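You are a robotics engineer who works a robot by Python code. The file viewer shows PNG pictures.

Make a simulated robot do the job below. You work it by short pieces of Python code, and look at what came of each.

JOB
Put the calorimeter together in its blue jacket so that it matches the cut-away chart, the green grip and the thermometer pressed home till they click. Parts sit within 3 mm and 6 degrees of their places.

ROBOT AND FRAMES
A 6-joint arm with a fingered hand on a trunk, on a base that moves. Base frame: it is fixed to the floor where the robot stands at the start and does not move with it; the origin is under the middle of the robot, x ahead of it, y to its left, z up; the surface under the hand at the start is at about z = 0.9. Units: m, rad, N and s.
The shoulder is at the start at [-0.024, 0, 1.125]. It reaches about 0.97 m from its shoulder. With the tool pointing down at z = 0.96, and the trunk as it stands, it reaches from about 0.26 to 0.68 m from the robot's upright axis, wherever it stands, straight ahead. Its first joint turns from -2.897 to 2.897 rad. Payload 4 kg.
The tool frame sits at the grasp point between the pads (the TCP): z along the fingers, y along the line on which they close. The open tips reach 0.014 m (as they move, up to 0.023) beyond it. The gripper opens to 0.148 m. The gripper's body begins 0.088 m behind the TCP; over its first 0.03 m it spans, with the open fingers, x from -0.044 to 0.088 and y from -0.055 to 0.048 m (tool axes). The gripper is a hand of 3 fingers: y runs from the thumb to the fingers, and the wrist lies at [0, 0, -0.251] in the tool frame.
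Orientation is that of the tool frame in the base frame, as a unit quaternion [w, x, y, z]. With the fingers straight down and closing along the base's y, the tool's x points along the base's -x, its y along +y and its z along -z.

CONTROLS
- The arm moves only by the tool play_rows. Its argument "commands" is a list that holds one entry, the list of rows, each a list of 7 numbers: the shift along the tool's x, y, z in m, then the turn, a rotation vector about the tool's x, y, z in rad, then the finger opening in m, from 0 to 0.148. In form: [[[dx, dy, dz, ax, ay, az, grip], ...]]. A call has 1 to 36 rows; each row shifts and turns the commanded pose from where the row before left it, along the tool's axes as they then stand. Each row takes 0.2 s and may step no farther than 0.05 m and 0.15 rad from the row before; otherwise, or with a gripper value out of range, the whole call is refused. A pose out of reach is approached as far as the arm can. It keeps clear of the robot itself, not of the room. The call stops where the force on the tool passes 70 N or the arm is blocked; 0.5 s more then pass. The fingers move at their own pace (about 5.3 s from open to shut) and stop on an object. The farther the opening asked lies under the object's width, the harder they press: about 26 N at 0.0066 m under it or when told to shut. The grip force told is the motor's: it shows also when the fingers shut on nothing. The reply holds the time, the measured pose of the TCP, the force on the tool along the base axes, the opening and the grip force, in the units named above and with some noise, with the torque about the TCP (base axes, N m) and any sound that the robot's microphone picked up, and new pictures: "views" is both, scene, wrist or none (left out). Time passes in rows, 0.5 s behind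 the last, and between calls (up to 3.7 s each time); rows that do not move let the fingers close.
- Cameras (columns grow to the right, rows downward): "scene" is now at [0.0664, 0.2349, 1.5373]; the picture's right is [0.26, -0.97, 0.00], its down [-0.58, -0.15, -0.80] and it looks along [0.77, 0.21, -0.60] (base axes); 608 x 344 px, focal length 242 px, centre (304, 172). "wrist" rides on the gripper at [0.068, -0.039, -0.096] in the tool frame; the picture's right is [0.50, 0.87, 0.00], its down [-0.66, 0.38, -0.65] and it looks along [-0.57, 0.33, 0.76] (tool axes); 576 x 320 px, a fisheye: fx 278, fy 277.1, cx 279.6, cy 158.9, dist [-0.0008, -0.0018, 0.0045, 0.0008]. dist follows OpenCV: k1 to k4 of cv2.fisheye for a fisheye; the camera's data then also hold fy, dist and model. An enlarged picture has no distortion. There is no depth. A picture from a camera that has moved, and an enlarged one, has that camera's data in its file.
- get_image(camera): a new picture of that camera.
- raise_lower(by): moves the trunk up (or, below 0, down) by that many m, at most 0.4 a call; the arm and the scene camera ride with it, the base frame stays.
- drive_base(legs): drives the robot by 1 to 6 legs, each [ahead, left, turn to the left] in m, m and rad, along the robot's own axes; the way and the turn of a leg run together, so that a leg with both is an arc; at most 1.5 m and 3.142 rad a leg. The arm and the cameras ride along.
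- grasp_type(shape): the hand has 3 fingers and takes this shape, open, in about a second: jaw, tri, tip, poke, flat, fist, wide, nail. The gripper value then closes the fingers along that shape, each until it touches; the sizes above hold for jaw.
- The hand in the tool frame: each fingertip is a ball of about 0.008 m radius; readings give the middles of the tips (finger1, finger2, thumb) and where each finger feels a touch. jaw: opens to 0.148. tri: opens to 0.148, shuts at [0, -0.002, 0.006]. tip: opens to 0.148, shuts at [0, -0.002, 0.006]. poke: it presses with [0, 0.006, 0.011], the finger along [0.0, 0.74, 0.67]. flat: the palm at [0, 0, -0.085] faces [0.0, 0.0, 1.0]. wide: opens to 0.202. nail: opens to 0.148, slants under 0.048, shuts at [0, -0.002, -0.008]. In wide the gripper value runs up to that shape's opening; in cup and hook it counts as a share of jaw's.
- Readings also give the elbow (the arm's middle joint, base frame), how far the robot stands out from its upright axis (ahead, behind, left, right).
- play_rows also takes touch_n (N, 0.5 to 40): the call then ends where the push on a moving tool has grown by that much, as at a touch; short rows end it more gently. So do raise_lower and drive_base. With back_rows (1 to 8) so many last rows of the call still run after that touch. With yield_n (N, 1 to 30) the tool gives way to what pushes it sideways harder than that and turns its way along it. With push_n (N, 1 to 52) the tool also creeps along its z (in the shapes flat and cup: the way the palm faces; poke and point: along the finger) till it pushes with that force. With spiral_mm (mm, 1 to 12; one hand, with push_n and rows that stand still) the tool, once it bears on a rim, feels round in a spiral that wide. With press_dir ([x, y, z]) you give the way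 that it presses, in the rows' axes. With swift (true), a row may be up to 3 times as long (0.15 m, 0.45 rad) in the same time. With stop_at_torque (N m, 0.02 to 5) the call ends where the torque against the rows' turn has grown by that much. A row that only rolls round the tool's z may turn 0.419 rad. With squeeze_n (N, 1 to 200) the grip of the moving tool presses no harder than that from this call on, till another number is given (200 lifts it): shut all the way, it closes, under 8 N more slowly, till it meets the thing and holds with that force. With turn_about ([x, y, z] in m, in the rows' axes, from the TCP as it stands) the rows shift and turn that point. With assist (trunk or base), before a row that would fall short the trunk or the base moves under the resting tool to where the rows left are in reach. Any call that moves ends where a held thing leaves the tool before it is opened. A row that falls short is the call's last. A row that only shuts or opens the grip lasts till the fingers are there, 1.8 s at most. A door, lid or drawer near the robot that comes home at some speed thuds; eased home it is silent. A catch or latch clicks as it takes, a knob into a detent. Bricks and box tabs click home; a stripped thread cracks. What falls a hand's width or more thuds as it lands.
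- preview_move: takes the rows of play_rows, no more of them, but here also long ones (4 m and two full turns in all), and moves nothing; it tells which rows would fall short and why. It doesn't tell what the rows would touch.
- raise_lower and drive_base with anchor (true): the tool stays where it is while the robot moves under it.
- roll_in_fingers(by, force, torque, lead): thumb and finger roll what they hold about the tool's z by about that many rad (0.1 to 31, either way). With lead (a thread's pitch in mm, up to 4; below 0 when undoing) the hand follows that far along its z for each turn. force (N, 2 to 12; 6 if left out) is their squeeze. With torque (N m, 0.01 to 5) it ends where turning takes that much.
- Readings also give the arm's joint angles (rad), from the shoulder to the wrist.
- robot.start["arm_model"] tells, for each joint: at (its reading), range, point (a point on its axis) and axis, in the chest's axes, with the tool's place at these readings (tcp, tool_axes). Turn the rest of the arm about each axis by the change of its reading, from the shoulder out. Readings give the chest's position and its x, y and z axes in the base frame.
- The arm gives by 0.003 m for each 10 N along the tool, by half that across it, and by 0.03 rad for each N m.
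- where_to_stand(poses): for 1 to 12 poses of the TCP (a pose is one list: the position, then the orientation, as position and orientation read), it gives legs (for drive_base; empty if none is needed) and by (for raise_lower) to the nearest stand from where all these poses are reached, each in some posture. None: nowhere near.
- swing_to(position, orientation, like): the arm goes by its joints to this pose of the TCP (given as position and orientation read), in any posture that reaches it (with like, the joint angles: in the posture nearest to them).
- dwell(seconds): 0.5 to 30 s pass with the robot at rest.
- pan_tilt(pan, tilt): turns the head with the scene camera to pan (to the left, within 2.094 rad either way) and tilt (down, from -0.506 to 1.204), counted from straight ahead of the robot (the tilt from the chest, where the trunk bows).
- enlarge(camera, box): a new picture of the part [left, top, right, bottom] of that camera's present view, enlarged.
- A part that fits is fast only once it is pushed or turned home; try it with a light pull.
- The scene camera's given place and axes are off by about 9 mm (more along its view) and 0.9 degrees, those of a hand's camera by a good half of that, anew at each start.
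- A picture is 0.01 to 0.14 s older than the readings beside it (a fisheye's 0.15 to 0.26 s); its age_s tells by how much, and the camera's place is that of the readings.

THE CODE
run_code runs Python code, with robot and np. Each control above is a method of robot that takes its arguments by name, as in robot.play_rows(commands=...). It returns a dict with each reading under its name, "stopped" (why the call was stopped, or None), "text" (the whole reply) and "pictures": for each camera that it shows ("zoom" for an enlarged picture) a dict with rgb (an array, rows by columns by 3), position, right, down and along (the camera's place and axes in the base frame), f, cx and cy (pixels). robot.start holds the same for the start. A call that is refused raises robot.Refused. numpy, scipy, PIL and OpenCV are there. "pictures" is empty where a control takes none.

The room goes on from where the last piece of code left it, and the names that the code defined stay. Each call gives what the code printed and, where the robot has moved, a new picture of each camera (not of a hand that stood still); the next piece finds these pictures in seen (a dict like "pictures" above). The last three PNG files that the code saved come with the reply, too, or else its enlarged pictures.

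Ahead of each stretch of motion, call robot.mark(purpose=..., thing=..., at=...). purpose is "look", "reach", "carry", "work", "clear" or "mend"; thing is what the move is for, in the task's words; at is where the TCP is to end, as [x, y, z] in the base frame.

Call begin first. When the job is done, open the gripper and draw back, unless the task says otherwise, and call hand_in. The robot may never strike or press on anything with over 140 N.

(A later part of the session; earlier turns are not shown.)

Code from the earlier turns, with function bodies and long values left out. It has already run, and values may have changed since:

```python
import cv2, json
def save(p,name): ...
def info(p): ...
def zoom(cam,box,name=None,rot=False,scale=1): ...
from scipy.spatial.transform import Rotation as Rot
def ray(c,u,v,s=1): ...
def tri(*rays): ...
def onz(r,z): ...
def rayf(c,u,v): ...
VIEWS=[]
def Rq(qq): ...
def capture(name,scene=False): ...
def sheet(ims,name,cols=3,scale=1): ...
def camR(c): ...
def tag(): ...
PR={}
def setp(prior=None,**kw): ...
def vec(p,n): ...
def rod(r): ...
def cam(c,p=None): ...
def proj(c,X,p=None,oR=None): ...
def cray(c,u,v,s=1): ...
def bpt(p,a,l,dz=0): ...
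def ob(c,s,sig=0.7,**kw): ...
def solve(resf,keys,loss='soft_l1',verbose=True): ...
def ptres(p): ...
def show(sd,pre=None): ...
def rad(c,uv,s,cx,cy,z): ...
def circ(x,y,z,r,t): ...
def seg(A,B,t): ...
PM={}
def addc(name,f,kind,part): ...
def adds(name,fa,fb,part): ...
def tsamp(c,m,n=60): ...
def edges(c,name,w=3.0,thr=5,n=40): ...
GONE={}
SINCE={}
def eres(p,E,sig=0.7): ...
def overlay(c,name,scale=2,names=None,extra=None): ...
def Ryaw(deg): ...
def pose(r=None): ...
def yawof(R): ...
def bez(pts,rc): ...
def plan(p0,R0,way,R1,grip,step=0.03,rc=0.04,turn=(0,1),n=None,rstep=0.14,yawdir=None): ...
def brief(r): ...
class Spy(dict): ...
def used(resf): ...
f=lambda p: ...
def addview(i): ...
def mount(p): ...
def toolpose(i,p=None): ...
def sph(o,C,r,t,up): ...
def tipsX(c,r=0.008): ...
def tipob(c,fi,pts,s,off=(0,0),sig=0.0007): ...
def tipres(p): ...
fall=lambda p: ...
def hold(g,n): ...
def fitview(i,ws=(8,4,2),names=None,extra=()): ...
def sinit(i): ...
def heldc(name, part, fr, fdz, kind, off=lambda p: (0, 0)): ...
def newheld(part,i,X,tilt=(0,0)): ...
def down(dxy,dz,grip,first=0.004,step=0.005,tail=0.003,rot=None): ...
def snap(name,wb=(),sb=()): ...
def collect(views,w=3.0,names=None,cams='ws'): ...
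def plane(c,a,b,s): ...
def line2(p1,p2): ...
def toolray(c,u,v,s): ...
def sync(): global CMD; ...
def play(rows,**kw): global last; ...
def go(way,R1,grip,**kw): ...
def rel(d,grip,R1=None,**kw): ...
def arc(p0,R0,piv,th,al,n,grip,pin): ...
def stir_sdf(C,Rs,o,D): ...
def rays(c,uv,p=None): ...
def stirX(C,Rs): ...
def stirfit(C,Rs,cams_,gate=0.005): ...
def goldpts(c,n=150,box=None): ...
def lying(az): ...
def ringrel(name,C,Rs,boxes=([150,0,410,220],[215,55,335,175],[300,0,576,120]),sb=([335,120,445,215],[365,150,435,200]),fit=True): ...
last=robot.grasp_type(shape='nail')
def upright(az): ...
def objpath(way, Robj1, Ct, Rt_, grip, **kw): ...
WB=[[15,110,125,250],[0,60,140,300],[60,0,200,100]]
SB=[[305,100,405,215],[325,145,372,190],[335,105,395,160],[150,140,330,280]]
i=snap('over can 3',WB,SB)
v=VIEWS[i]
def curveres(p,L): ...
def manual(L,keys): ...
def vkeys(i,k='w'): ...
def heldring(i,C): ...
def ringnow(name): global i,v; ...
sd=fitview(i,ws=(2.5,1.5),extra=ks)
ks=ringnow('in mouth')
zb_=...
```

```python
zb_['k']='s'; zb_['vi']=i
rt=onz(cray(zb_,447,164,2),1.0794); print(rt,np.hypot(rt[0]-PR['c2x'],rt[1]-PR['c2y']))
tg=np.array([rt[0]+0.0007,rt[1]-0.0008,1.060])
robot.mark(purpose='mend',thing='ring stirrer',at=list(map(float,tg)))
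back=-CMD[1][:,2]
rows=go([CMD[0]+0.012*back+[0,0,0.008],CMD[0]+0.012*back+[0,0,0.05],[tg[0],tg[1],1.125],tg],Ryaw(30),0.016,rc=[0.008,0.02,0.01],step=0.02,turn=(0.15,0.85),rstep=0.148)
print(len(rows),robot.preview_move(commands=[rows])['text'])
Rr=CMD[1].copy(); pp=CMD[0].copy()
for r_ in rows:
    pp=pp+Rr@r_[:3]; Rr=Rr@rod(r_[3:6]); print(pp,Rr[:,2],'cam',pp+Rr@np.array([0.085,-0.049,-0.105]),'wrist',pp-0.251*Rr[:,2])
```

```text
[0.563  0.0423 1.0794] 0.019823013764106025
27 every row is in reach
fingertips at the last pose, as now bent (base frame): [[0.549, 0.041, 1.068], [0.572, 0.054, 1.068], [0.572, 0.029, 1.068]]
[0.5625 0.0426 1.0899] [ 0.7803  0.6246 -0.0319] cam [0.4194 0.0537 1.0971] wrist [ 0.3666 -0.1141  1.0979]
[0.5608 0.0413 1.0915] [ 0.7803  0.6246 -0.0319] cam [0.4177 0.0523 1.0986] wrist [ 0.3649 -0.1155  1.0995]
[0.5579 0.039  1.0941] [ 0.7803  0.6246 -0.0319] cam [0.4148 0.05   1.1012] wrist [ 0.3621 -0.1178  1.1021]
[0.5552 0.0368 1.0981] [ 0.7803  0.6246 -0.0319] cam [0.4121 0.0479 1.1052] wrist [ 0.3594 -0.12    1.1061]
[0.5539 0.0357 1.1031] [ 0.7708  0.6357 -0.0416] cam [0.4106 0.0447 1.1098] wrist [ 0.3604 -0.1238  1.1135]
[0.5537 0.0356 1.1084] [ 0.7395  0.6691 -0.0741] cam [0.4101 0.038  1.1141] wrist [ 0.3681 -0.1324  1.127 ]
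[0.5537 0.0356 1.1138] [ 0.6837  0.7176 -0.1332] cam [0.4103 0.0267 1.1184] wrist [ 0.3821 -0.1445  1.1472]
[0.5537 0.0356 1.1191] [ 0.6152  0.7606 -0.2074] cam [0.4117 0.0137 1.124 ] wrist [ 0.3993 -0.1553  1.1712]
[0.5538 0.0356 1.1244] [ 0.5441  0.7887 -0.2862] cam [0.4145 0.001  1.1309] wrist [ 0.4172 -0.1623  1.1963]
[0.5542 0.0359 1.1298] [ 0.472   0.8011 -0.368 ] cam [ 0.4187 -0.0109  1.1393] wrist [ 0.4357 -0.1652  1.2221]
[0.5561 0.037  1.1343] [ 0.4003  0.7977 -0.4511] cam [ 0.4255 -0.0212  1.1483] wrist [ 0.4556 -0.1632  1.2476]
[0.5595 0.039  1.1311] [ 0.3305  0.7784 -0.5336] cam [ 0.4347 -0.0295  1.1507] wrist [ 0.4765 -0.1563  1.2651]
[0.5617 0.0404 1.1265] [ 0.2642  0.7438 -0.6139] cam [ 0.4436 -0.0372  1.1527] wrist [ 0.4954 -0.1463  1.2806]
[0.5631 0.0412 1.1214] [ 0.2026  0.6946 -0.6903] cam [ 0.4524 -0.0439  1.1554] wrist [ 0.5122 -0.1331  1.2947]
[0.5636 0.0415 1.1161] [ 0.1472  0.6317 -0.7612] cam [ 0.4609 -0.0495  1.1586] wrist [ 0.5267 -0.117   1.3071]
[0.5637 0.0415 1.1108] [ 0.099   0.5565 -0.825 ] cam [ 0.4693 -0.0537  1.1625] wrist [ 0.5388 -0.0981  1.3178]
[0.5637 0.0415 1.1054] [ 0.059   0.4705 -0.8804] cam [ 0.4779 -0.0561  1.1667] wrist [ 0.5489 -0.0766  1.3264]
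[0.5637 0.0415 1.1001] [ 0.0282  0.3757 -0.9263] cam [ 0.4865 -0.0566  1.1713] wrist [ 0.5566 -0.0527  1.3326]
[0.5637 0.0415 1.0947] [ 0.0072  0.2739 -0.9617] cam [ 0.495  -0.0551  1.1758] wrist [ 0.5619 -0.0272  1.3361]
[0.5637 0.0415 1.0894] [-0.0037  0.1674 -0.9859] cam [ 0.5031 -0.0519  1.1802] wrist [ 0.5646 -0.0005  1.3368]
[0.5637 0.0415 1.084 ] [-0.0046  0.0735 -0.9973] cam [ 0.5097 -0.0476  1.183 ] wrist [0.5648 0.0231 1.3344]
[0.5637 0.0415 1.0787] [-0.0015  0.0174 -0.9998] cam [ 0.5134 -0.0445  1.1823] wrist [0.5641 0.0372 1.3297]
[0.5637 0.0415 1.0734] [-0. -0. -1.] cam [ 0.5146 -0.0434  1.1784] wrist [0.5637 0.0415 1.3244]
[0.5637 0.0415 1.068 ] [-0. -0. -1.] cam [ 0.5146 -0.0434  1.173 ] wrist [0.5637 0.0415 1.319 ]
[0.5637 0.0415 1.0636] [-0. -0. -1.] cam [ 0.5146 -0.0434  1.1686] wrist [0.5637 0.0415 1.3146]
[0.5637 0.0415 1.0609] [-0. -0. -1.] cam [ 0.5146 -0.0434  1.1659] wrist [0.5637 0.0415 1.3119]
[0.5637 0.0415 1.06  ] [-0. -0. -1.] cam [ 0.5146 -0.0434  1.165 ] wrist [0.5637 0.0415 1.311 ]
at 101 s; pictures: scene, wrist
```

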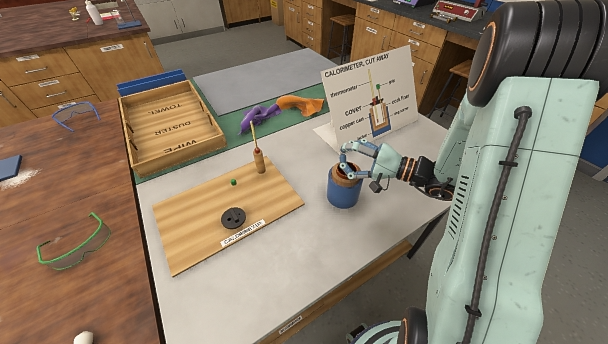

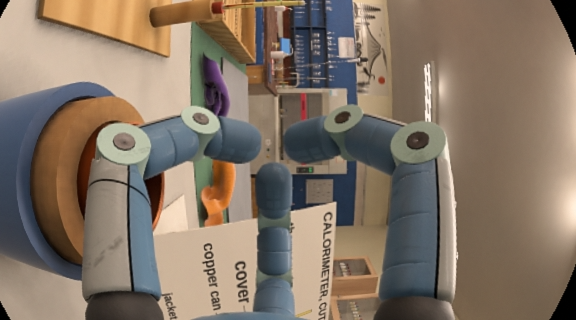

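```python
play(rows+hold(0.016,2))
WB=[[150,0,410,220],[225,90,325,190],[100,100,460,320]]; SB=[[305,120,390,212],[322,135,372,187],[150,140,330,280]]
def vinit(i,ip):
    for a_,b_ in zip(vkeys(i),vkeys(ip)): PR[a_]=PR[b_]
i=snap('rod in can',WB,SB); v=VIEWS[i]; vinit(i,10)
NOC=lambda:[n for n in PM if n!='c2o']
fitview(i,ws=(8,4,2),names=NOC())
overlay(v['w'][0],'z1.png',1.5,extra=[rt]);overlay(v['w'][1],'z2.png',1.5,extra=[rt]); overlay(v['s'][1],'z3.png',2,extra=[rt]);
```

```text
t 106.7 pos [0.5631 0.0429 1.0598] yaw 29.8 zaxis [-0.0019 -0.0005 -1.    ] stopped None
wrist_force: [-0.3, 0.3, 0.4]
mean force: [0.28, -0.15, -0.46]
torque: [0.03, -0.02, 0.0]
gripper_width: 0.0152
finger_force: 0.0
fingertips: [[0.0134, 0.0082, -0.008], [-0.014, 0.0082, -0.0081], [0.0, -0.0164, -0.0082]]
joint angles: [0.415, 0.197, 0.0, 1.831, 0.063, 0.995, -2.393]
joints allow a turn about the tool's z of: [5.411, -0.524]
trunk travel left (down, up): [-0.275, 0.042]
chest position: [0.0849, 0.1505, 1.1292]
read-cmd [-0.0006  0.0014 -0.0002] [-0.0019 -0.0005  0.    ]
rms 0.39405728804329204 649
view 31 true TCP [0.564  0.0426 1.0603] minus read [ 0.0009 -0.0003  0.0005] z axis [-0.0024  0.0002 -1.    ] yaw 29.96 ['CD', 'L1L2', 'L2L4', 'L3L1', 'L4L3', 'jb', 'jo2', 'l2f', 'l2o', 'vb', 'vh', 'vo']
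at 107 s; pictures: scene, wrist, z1.png, z2.png, z3.png
```

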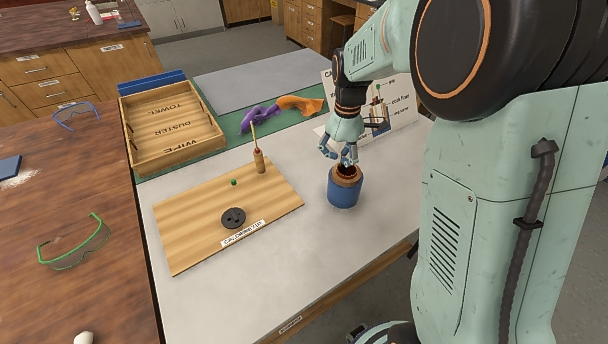

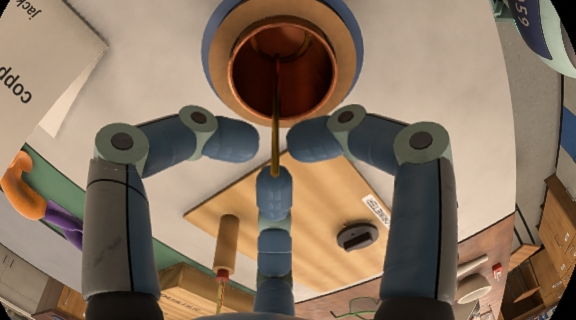

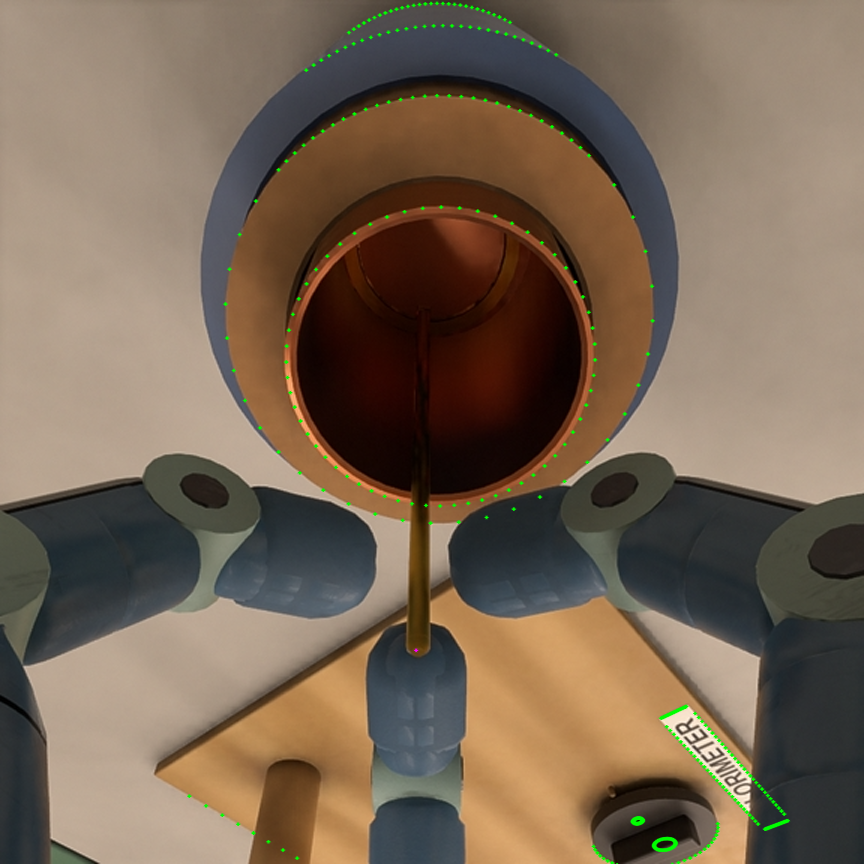

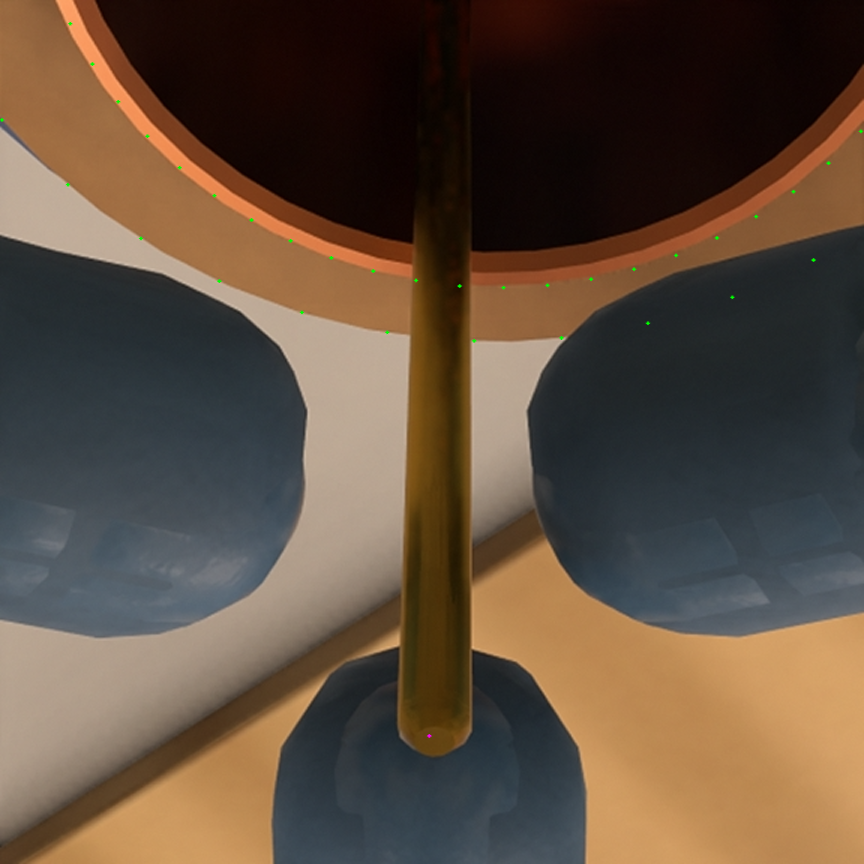

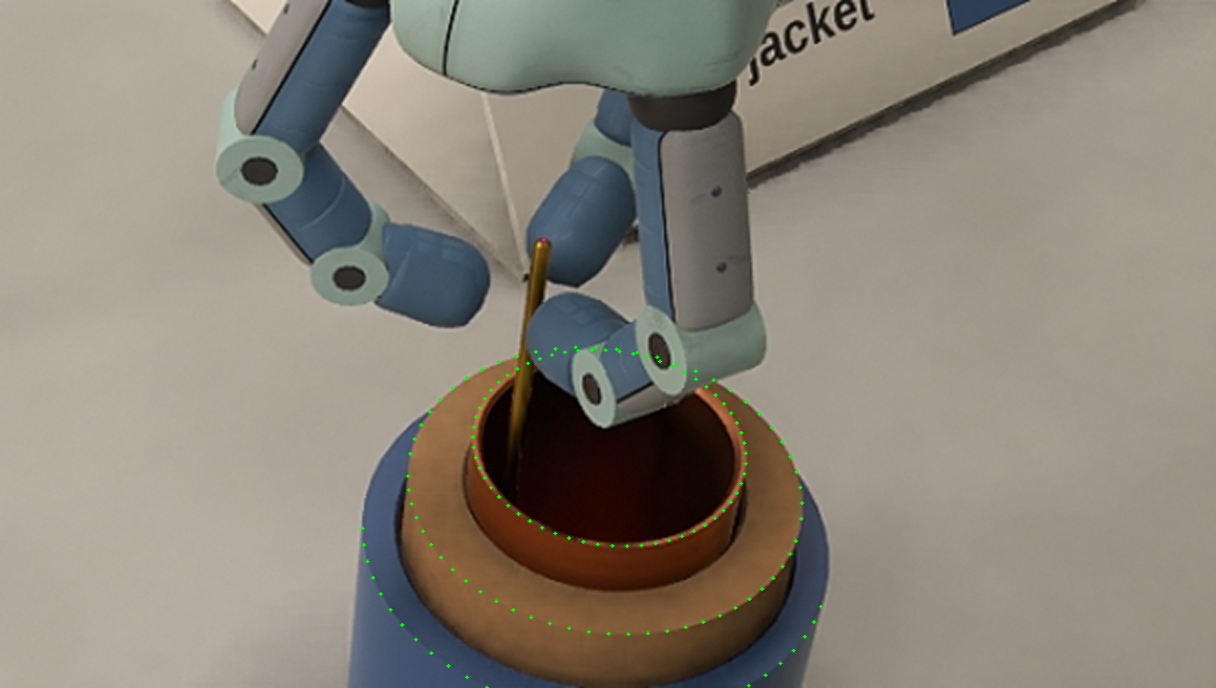

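```python
rt,e_=tri(cray(v['w'][1],433,741,1.5),cray(v['s'][1],542,241,2)); print(rt,e_)
play(hold(0.0,5),squeeze_n=5)
zoom('wrist',[150,0,410,220],'z1.png',scale=1.5)
if 'touch' in last:
    robot.mark(purpose='work',thing='ring stirrer',at=[0.5525,0.009,1.06])
    T,Rt=toolpose(i); axis=CMD[0]+np.array([PR['c2x']-T[0],PR['c2y']-T[1],0])
    az0=np.arctan2(*(CMD[0]-axis)[1::-1]); r0=np.linalg.norm(CMD[0]-axis); dA=np.radians(-81)-np.arctan2(rt[1]-PR['c2y'],rt[0]-PR['c2x']); print(np.degrees([az0,dA]),r0)
    N=20; w_=np.minimum(1,np.minimum(np.arange(N)+.5,N-np.arange(N)-.5)/2.5); F=np.cumsum(w_)/w_.sum()
    rows=[];Pp,Rp=CMD[0],CMD[1]
    for k,f_ in enumerate(F):
        a_=az0+(np.radians(-81)-az0)*f_; r_=r0+(0.019-r0)*f_
        Pk=axis+[r_*np.cos(a_),r_*np.sin(a_),0.003*min(1,(k+1)/1.5,(N-1-k)/2)]; Rk=rod([0,0,dA*f_])@CMD[1]
        rows.append([*map(float,Rp.T@(Pk-Pp)),*map(float,Rot.from_matrix(Rp.T@Rk).as_rotvec()),0.0]); Pp,Rp=Pk,Rk
    play(rows+hold(0.0,2))
    i=snap('rod turned',[[150,0,410,220],[225,90,325,190],[440,60,576,240],[215,0,345,100]],SB); v=VIEWS[i]; vinit(i,15)
    fitview(i,ws=(8,4,2),names=NOC())
    overlay(v['w'][0],'z2.png',1.5); overlay(v['s'][1],'z3.png',2);
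```

```text
[0.563  0.0428 1.0793] [0.0001, 0.0001]
t 108.7 pos [0.5631 0.0429 1.0598] yaw 29.8 zaxis [-0.0019 -0.0005 -1.    ] stopped None
wrist_force: [-0.7, -0.6, -0.6]
mean force: [0.0, -0.09, 0.13]
torque: [-0.01, -0.04, 0.01]
gripper_width: 0.0001
finger_force: 5.3
fingertips: [[0.0075, 0.0044, -0.0081], [-0.0077, 0.004, -0.0086], [-0.0005, -0.0076, -0.008]]
touch: [[0.0025, 0.0001, -0.006], [-0.0021, -0.0003, -0.0066], [0.0006, -0.0016, -0.0046]]
joint angles: [0.415, 0.199, 0.0, 1.831, 0.063, 0.995, -2.393]
joints allow a turn about the tool's z of: [5.411, -0.524]
trunk travel left (down, up): [-0.275, 0.042]
chest position: [0.0849, 0.1505, 1.1292]
read-cmd [-0.0006  0.0014 -0.0002] [-0.0019 -0.0005  0.    ]
[  45.6757 -129.0761] 0.020656661824852603
t 113.2 pos [0.5532 0.0082 1.0605] yaw -98.8 zaxis [ 0.0013 -0.0015 -1.    ] stopped None
wrist_force: [0.9, 0.3, 0.0]
mean force: [-0.05, -0.11, -0.25]
torque: [0.0, 0.0, 0.02]
gripper_width: 0.0001
finger_force: 5.1
fingertips: [[0.0075, 0.0044, -0.0081], [-0.0077, 0.004, -0.0086], [-0.0005, -0.0076, -0.008]]
touch: [[0.0032, -0.0002, -0.0057], [-0.0019, 0.0002, -0.0067], [-0.0001, -0.002, -0.0048]]
joint angles: [0.497, 0.197, 0.0, 1.84, 0.077, 0.988, -0.236]
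joints allow a turn about the tool's z of: [3.142, -2.793]
trunk travel left (down, up): [-0.275, 0.042]
chest position: [0.0849, 0.1505, 1.1292]
read-cmd [0.001  0.0002 0.0005] [ 0.0013 -0.0015  0.    ]
rms 0.35733863844004254 364
view 32 true TCP [0.5539 0.0069 1.0493] minus read [ 0.0007 -0.0013 -0.0112] z axis [ 0.0017 -0.0034 -1.    ] yaw -98.83 ['CD', 'L1L2', 'L2L4', 'L4L3', 'jb', 'jo2', 'l2f', 'l2o', 'vb', 'vh', 'vo']
at 113 s; pictures: scene, wrist, z1.png, z2.png, z3.png
```

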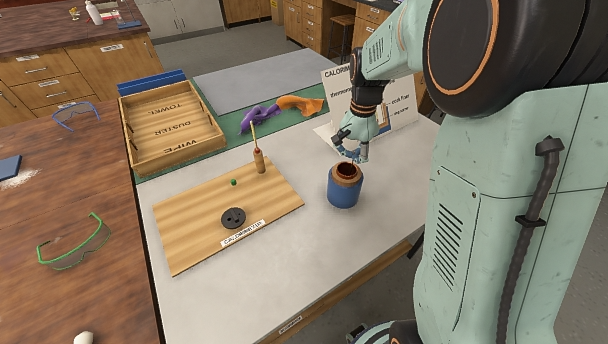

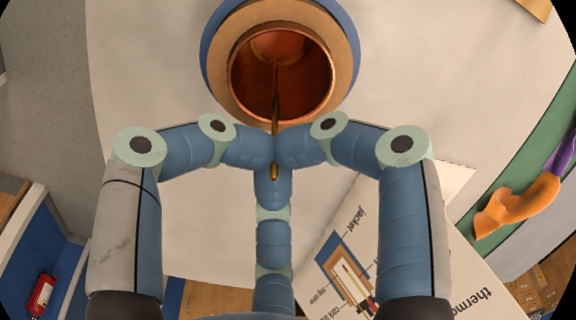

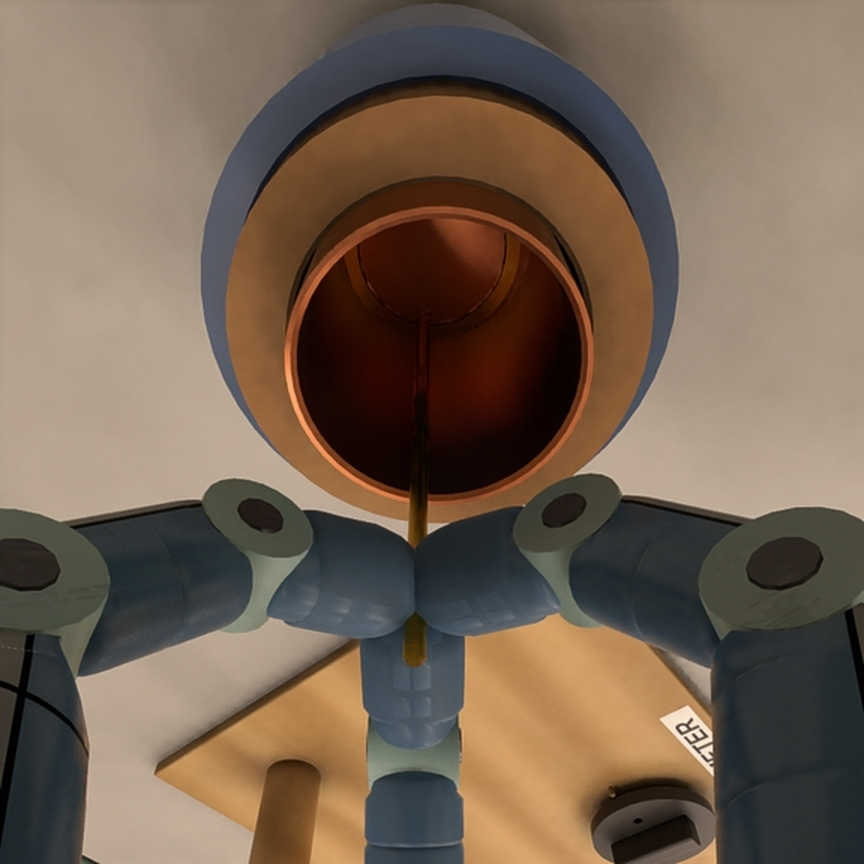

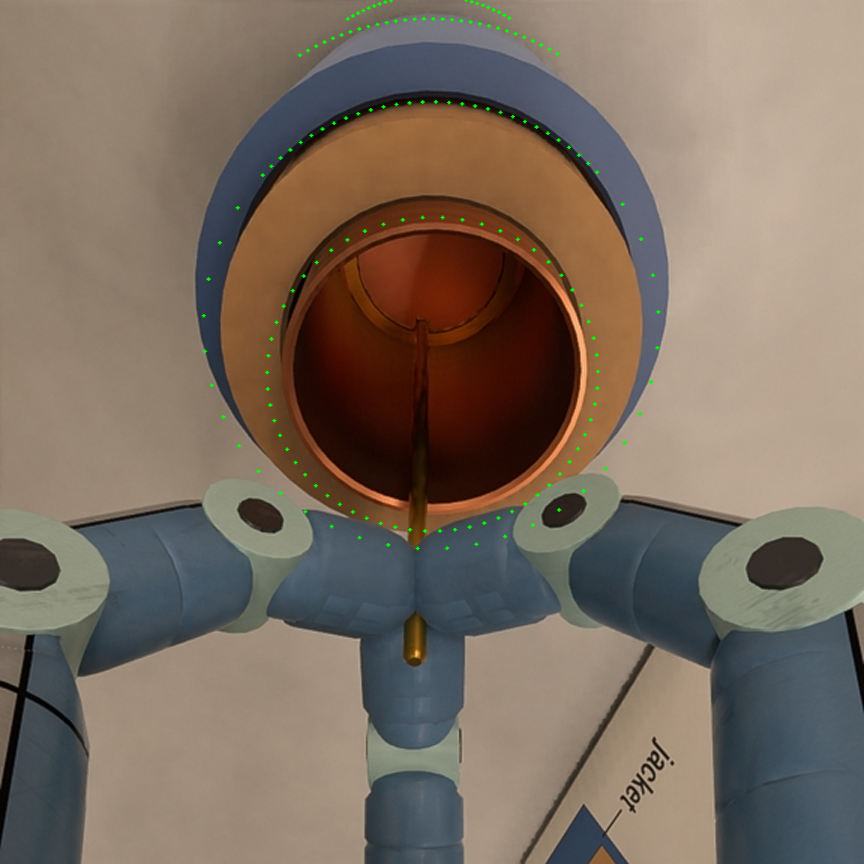

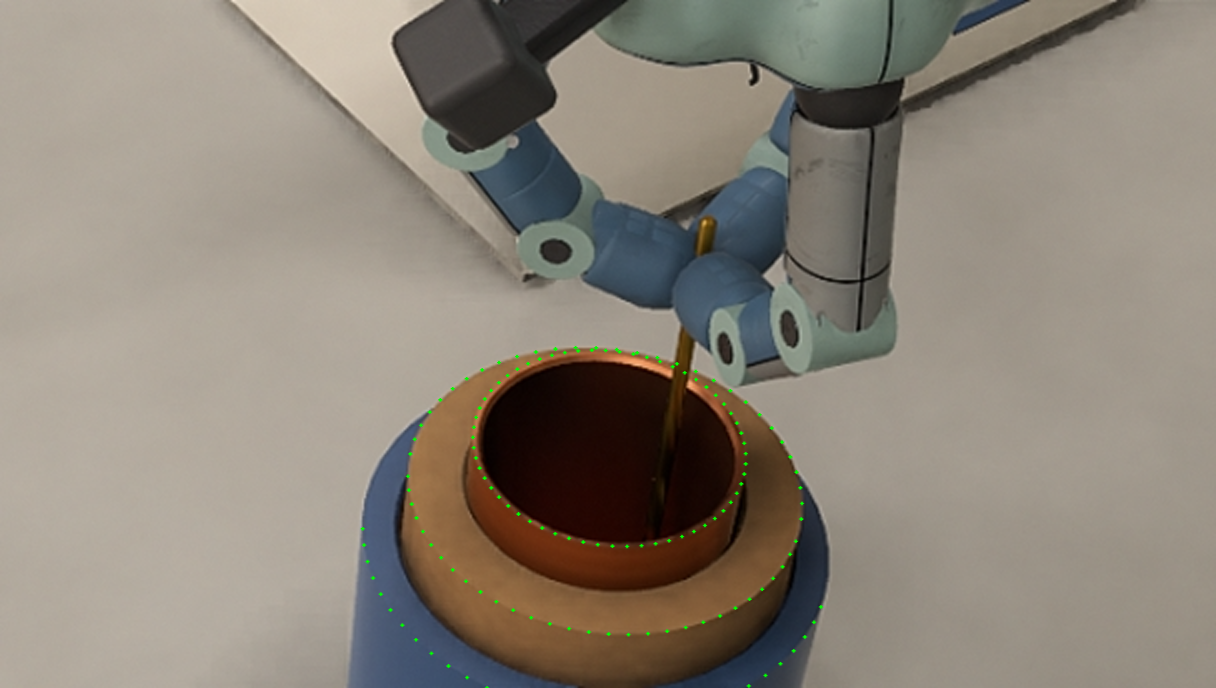

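```python
robot.mark(purpose='clear',thing='ring stirrer',at=[0.5525,0.009,1.11])
play(hold(0.016,3))
def coarse(i,names=None,rng_=0.0035,zr=0.002):
    for k in vkeys(i): PR[k]=0.0
    data=[]
    for c in VIEWS[i]['w']:
        im=cv2.GaussianBlur(np.asarray(c['rgb'],np.float32),(0,0),1.3); gx=cv2.Sobel(im,-1,1,0)/8; gy=cv2.Sobel(im,-1,0,1)/8
        o,R=cam(c); XX=[];NN=[]
        for n in (names or PM):
            pt=PM[n]['part']
            if i>=GONE.get(n,GONE.get(pt,999)) or i<SINCE.get(n,SINCE.get(pt,0)): continue
            t=tsamp(c,PM[n],30); X=PM[n]['f'](PR,t)
            if np.min((X-o)@R[:,2])<0.02: continue
            uv=proj(c,X); d=proj(c,PM[n]['f'](PR,t+1e-4))-uv; d/=np.linalg.norm(d,axis=1)[:,None]
            ok=(uv>0).all(1)&(uv<575).all(1); XX.append(X[ok]); NN.append(np.c_[-d[ok,1],d[ok,0]])
        if XX and sum(map(len,XX)): data.append((c,o,R,np.vstack(XX),np.vstack(NN),gx,gy))
    def score(t):
        s=0
        for c,o,R,X,N,gx,gy in data:
            uv=np.clip(proj(c,X,oR=(o+t,R)).astype(int),0,575)
            g=np.linalg.norm(gx[uv[:,1],uv[:,0]]*N[:,:1]+gy[uv[:,1],uv[:,0]]*N[:,1:],axis=1); s+=np.minimum(g,8).sum()
        return s
    g=np.arange(-rng_,rng_+1e-9,0.00035); best=max(((score(np.array([a,b,z])),a,b,z) for a in g for b in g for z in np.arange(-zr,zr+1e-9,0.001)))
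    for j in range(3): PR[f'v{i}wt{j}']=float(best[1+j])
def locate(i,names=None):
    coarse(i,names); return fitview(i,ws=(3,2),names=names)
i=snap('rod set',[[150,0,410,220],[225,90,325,190],[440,0,576,120],[215,0,345,100]],SB); v=VIEWS[i]
locate(i)
overlay(v['w'][3],'z1.png',1.5,extra=[circ(PR['c2x'],PR['c2y'],0.938,r_,np.linspace(0,6.28,40)) for r_ in (0.0244,0.0206)]); overlay(v['w'][1],'z2.png',1.5); overlay(v['s'][1],'z3.png',2);
```

```text
t 114.6 pos [0.5533 0.0083 1.0606] yaw -98.8 zaxis [ 0.0013 -0.0015 -1.    ] stopped None
wrist_force: [-0.6, -0.1, -0.6]
mean force: [-0.14, 0.09, -0.17]
torque: [0.0, 0.02, -0.02]
gripper_width: 0.0158
finger_force: 0.0
fingertips: [[0.0151, 0.0082, -0.0081], [-0.0135, 0.008, -0.0082], [0.0006, -0.0163, -0.0077]]
joint angles: [0.497, 0.197, 0.0, 1.838, 0.077, 0.988, -0.237]
joints allow a turn about the tool's z of: [3.142, -2.793]
trunk travel left (down, up): [-0.275, 0.042]
chest position: [0.0849, 0.1505, 1.1292]
read-cmd [0.0011 0.0003 0.0006] [ 0.0013 -0.0015  0.    ]
rms 0.45474295777261287 669
view 33 true TCP [0.5525 0.0098 1.0605] minus read [-0.0008  0.0015 -0.0001] z axis [ 0.0001  0.0019 -1.    ] yaw -98.76 ['CD', 'L1L2', 'L2L4', 'L4L3', 'c2o', 'jb', 'jo2', 'l2f', 'l2o', 'vb', 'vh', 'vo']
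at 115 s; pictures: scene, wrist, z1.png, z2.png, z3.png
```

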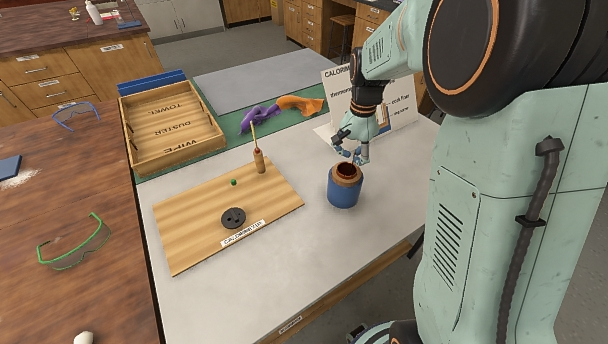

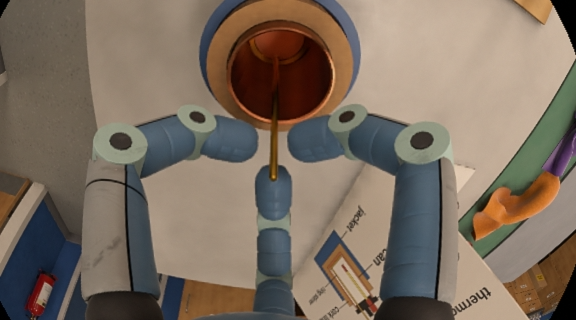

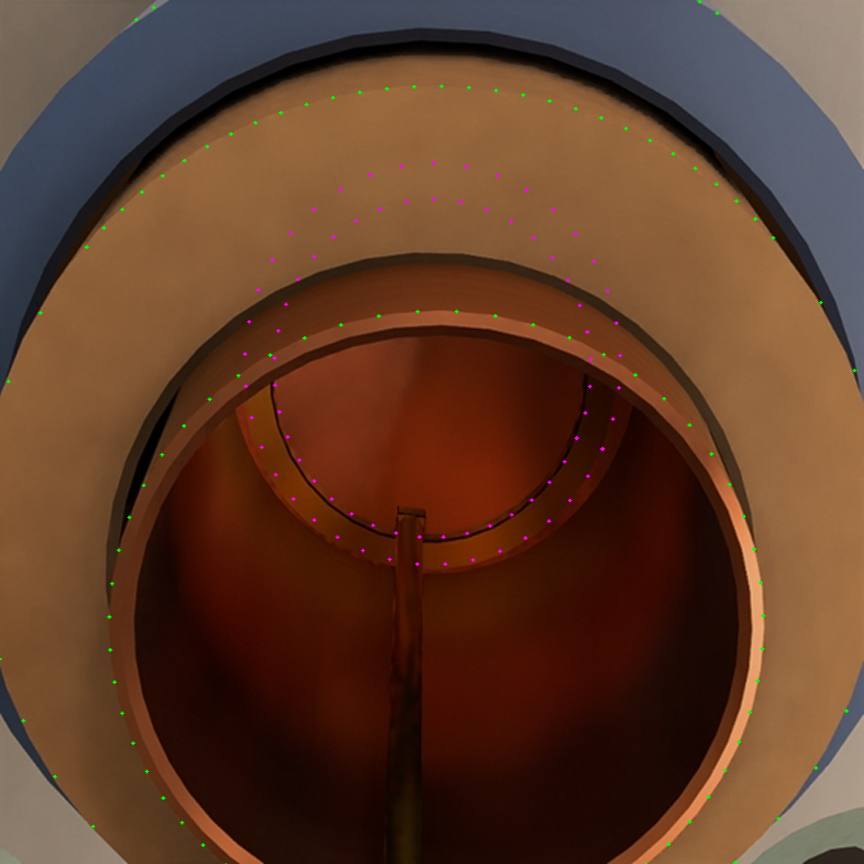

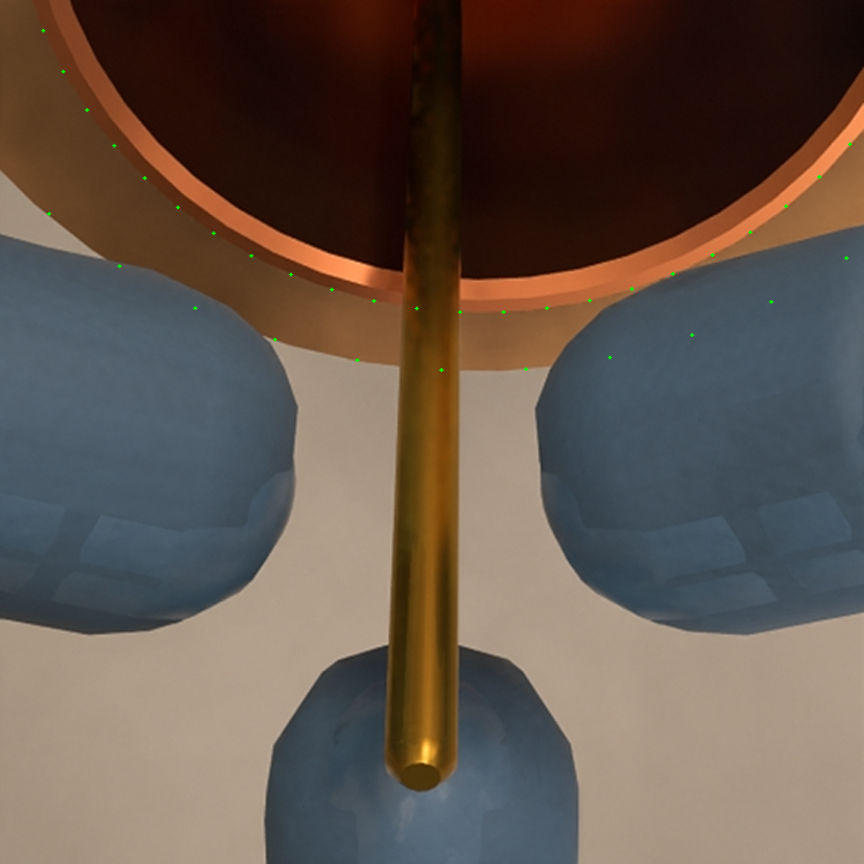

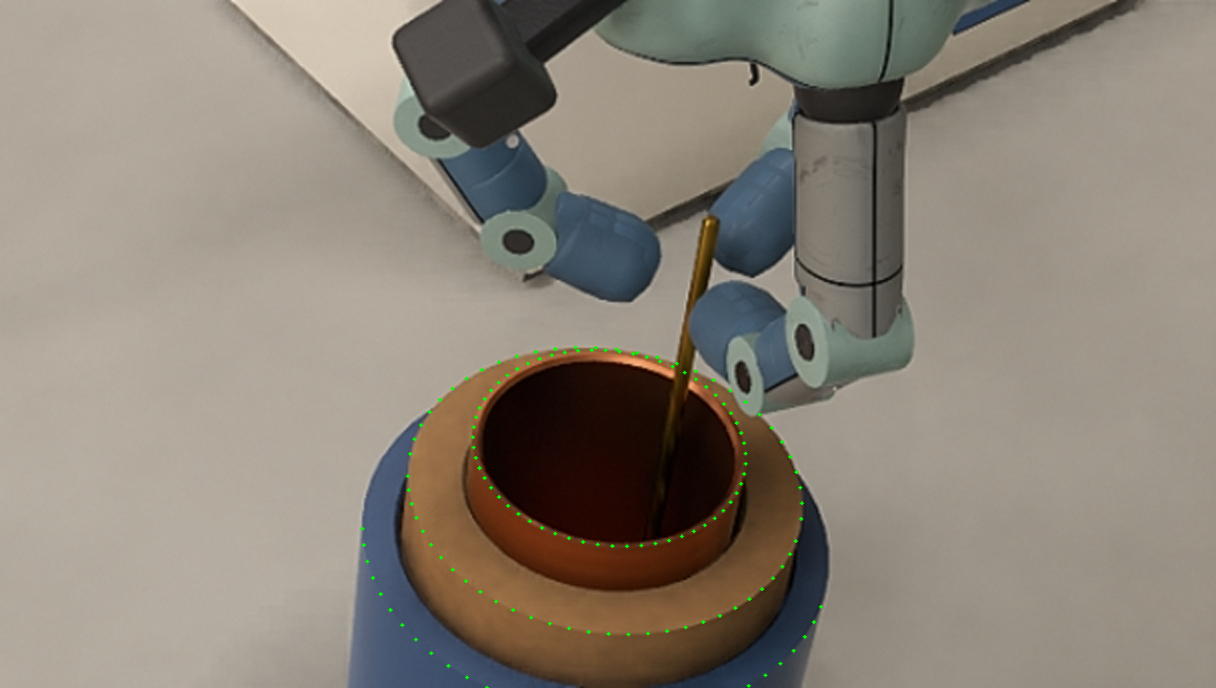

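```python
RT,e_=tri(cray(v['w'][1],421,777,1.5),cray(v['s'][1],711,217.5,2)); print('rod top',RT,e_,onz(cray(v['w'][1],421,777,1.5),1.0793),'base',onz(cray(v['w'][3],411,528,1.5),0.938))
print('az',np.degrees(np.arctan2(RT[1]-PR['c2y'],RT[0]-PR['c2x'])),np.hypot(RT[1]-PR['c2y'],RT[0]-PR['c2x']))
last=robot.grasp_type(shape='jaw'); sync()
tg=[0.6012,0.3640,0.9245]
robot.mark(purpose='reach',thing='cover',at=tg)
p0=CMD[0]
rows=go([[p0[0],p0[1],1.125],[0.575,0.17,1.11],[tg[0],tg[1],1.0],tg],Ryaw(55),0.086,rc=[0.025,0.07,0.05],step=0.03,turn=(0.08,0.92),rstep=0.148)
print(len(rows),robot.preview_move(commands=[rows])['text'])
play(rows+hold(0.086,2))
i=snap('at cover',[[150,0,410,220],[200,60,350,190],[330,0,576,130]],[[150,140,330,280],[205,190,265,240]]); v=VIEWS[i]
locate(i); print('cover',PR['covx'],PR['covy'],PR['covz'])
overlay(v['w'][0],'z1.png',1.5); overlay(v['s'][1],'z3.png',2);
```

```text
rod top [0.5533 0.0089 1.0806] [0.0001, 0.0001] [0.5537 0.0076 1.0793] base [0.5536 0.0087 0.938 ]
az -78.79763495393155 0.01924679335752364
cmd [0.5528 0.008  1.0602] [ 0.0005 -0.001  -1.    ] -98.96 fit 0.0004
26 every row is in reach
fingertips at the last pose, as now bent (base frame): [[0.529, 0.33, 0.917], [0.608, 0.443, 0.917], [0.668, 0.317, 0.918]]
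t 121.3 pos [0.6022 0.3635 0.9249] yaw 54.9 zaxis [-0.0009  0.0018 -1.    ] stopped None
wrist_force: [0.4, 0.4, 2.3]
mean force: [0.31, 0.38, 2.11]
torque: [-0.02, 0.06, -0.01]
gripper_width: 0.0854
finger_force: 0.1
fingertips: [[0.0437, 0.025, 0.0061], [-0.044, 0.0248, 0.0059], [0.0, -0.0514, 0.0061]]
touch: [[0.045, 0.0252, 0.0151], [-0.0443, 0.0262, 0.0155], -]
joint angles: [-0.265, 0.539, 0.0, 1.702, -0.047, 0.771, -2.087]
joints allow a turn about the tool's z of: [5.061, -0.873]
trunk travel left (down, up): [-0.275, 0.042]
chest position: [0.0848, 0.1505, 1.1293]
read-cmd [ 0.001  -0.0005  0.0004] [-0.0009  0.0018  0.    ]
rms 0.4142297923276641 512
view 34 true TCP [0.6016 0.3639 0.9246] minus read [-0.0006  0.0004 -0.0003] z axis [ 0.0012  0.001  -1.    ] yaw 54.94 ['CD', 'L1L2', 'L2L4', 'L3L1', 'L4L3', 'vb', 'vh', 'vo']
cover 0.6006498244028997 0.36444567906016945 0.9232649211327569
at 121 s; pictures: scene, wrist, z1.png, z3.png
```

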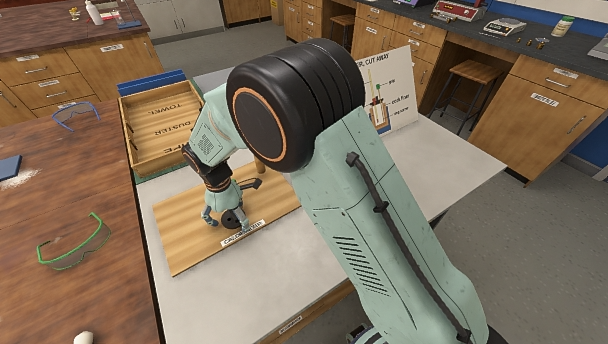

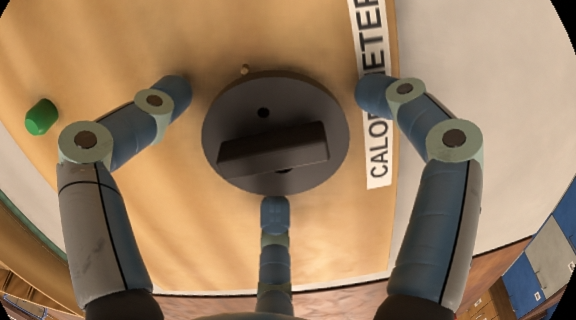

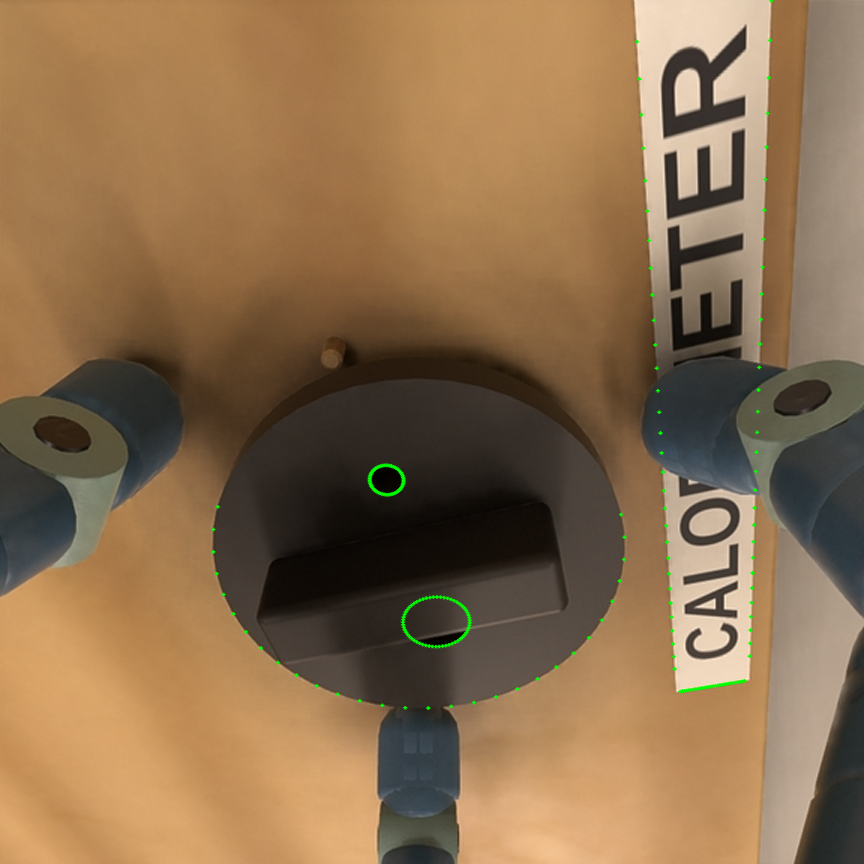

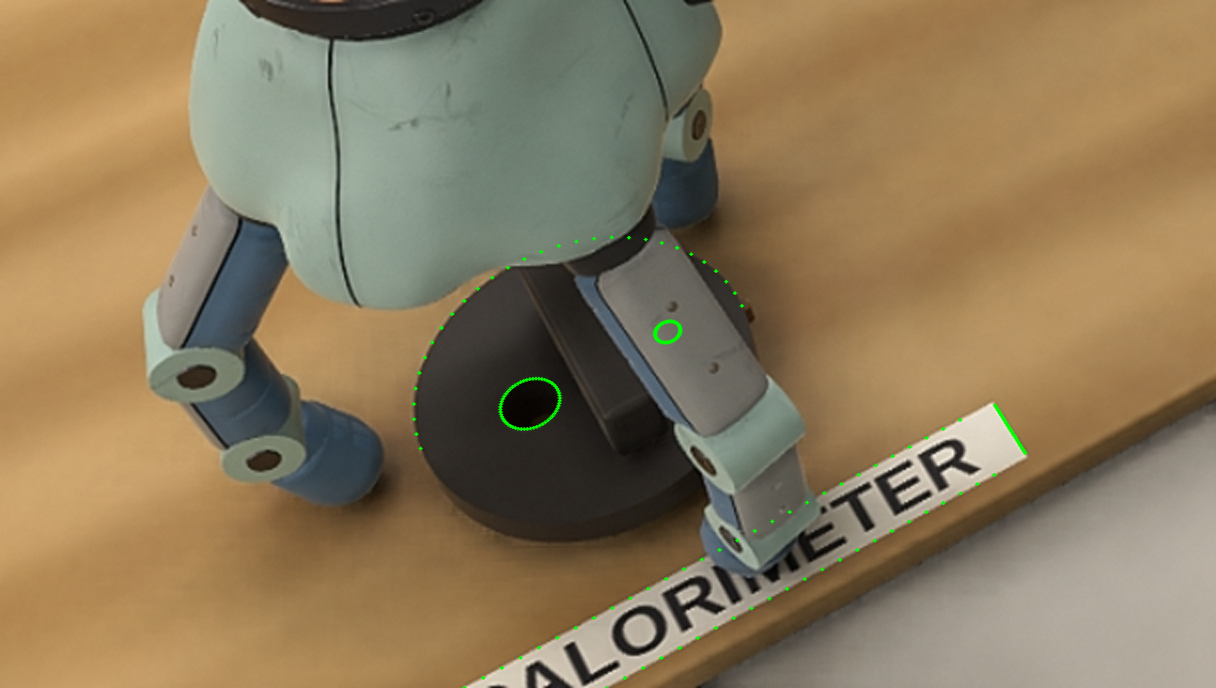

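```python
play(rel([-0.0008,0.0004,0.0012],0.085,n=1)+hold(0.058,5),squeeze_n=13)
GONE['cov']=len(VIEWS)
i=snap('cover held',[[150,0,410,220],[200,60,350,190],[330,0,576,130]],[[150,140,330,280],[205,190,265,240]]); v=VIEWS[i]
vinit(i,34)
overlay(v['w'][1],'z1.png',1.5,names=['vo','vh']); overlay(v['s'][1],'z3.png',2,names=['vo','vb']);
```

```text
t 123.0 pos [0.6009 0.3637 0.9237] yaw 54.8 zaxis [ 0.0026  0.0036 -1.    ] stopped None
wrist_force: [-0.7, 0.2, -0.2]
mean force: [0.04, -0.2, 0.22]
torque: [-0.02, -0.02, 0.0]
gripper_width: 0.066
finger_force: 13.1
fingertips: [[0.0351, 0.0199, 0.0046], [-0.0358, 0.0195, 0.0052], [-0.0006, -0.0392, 0.0048]]
touch: [[0.0298, 0.0181, 0.0041], [-0.0313, 0.0169, 0.0049], [0.0006, -0.0352, 0.0045]]
joint angles: [-0.267, 0.536, 0.0, 1.707, -0.047, 0.77, -2.084]
joints allow a turn about the tool's z of: [5.061, -0.873]
trunk travel left (down, up): [-0.275, 0.042]
chest position: [0.0849, 0.1506, 1.1292]
read-cmd [ 0.0005 -0.0007 -0.002 ] [0.0026 0.0036 0.    ]
at 123 s; pictures: scene, wrist, z1.png, z3.png
```

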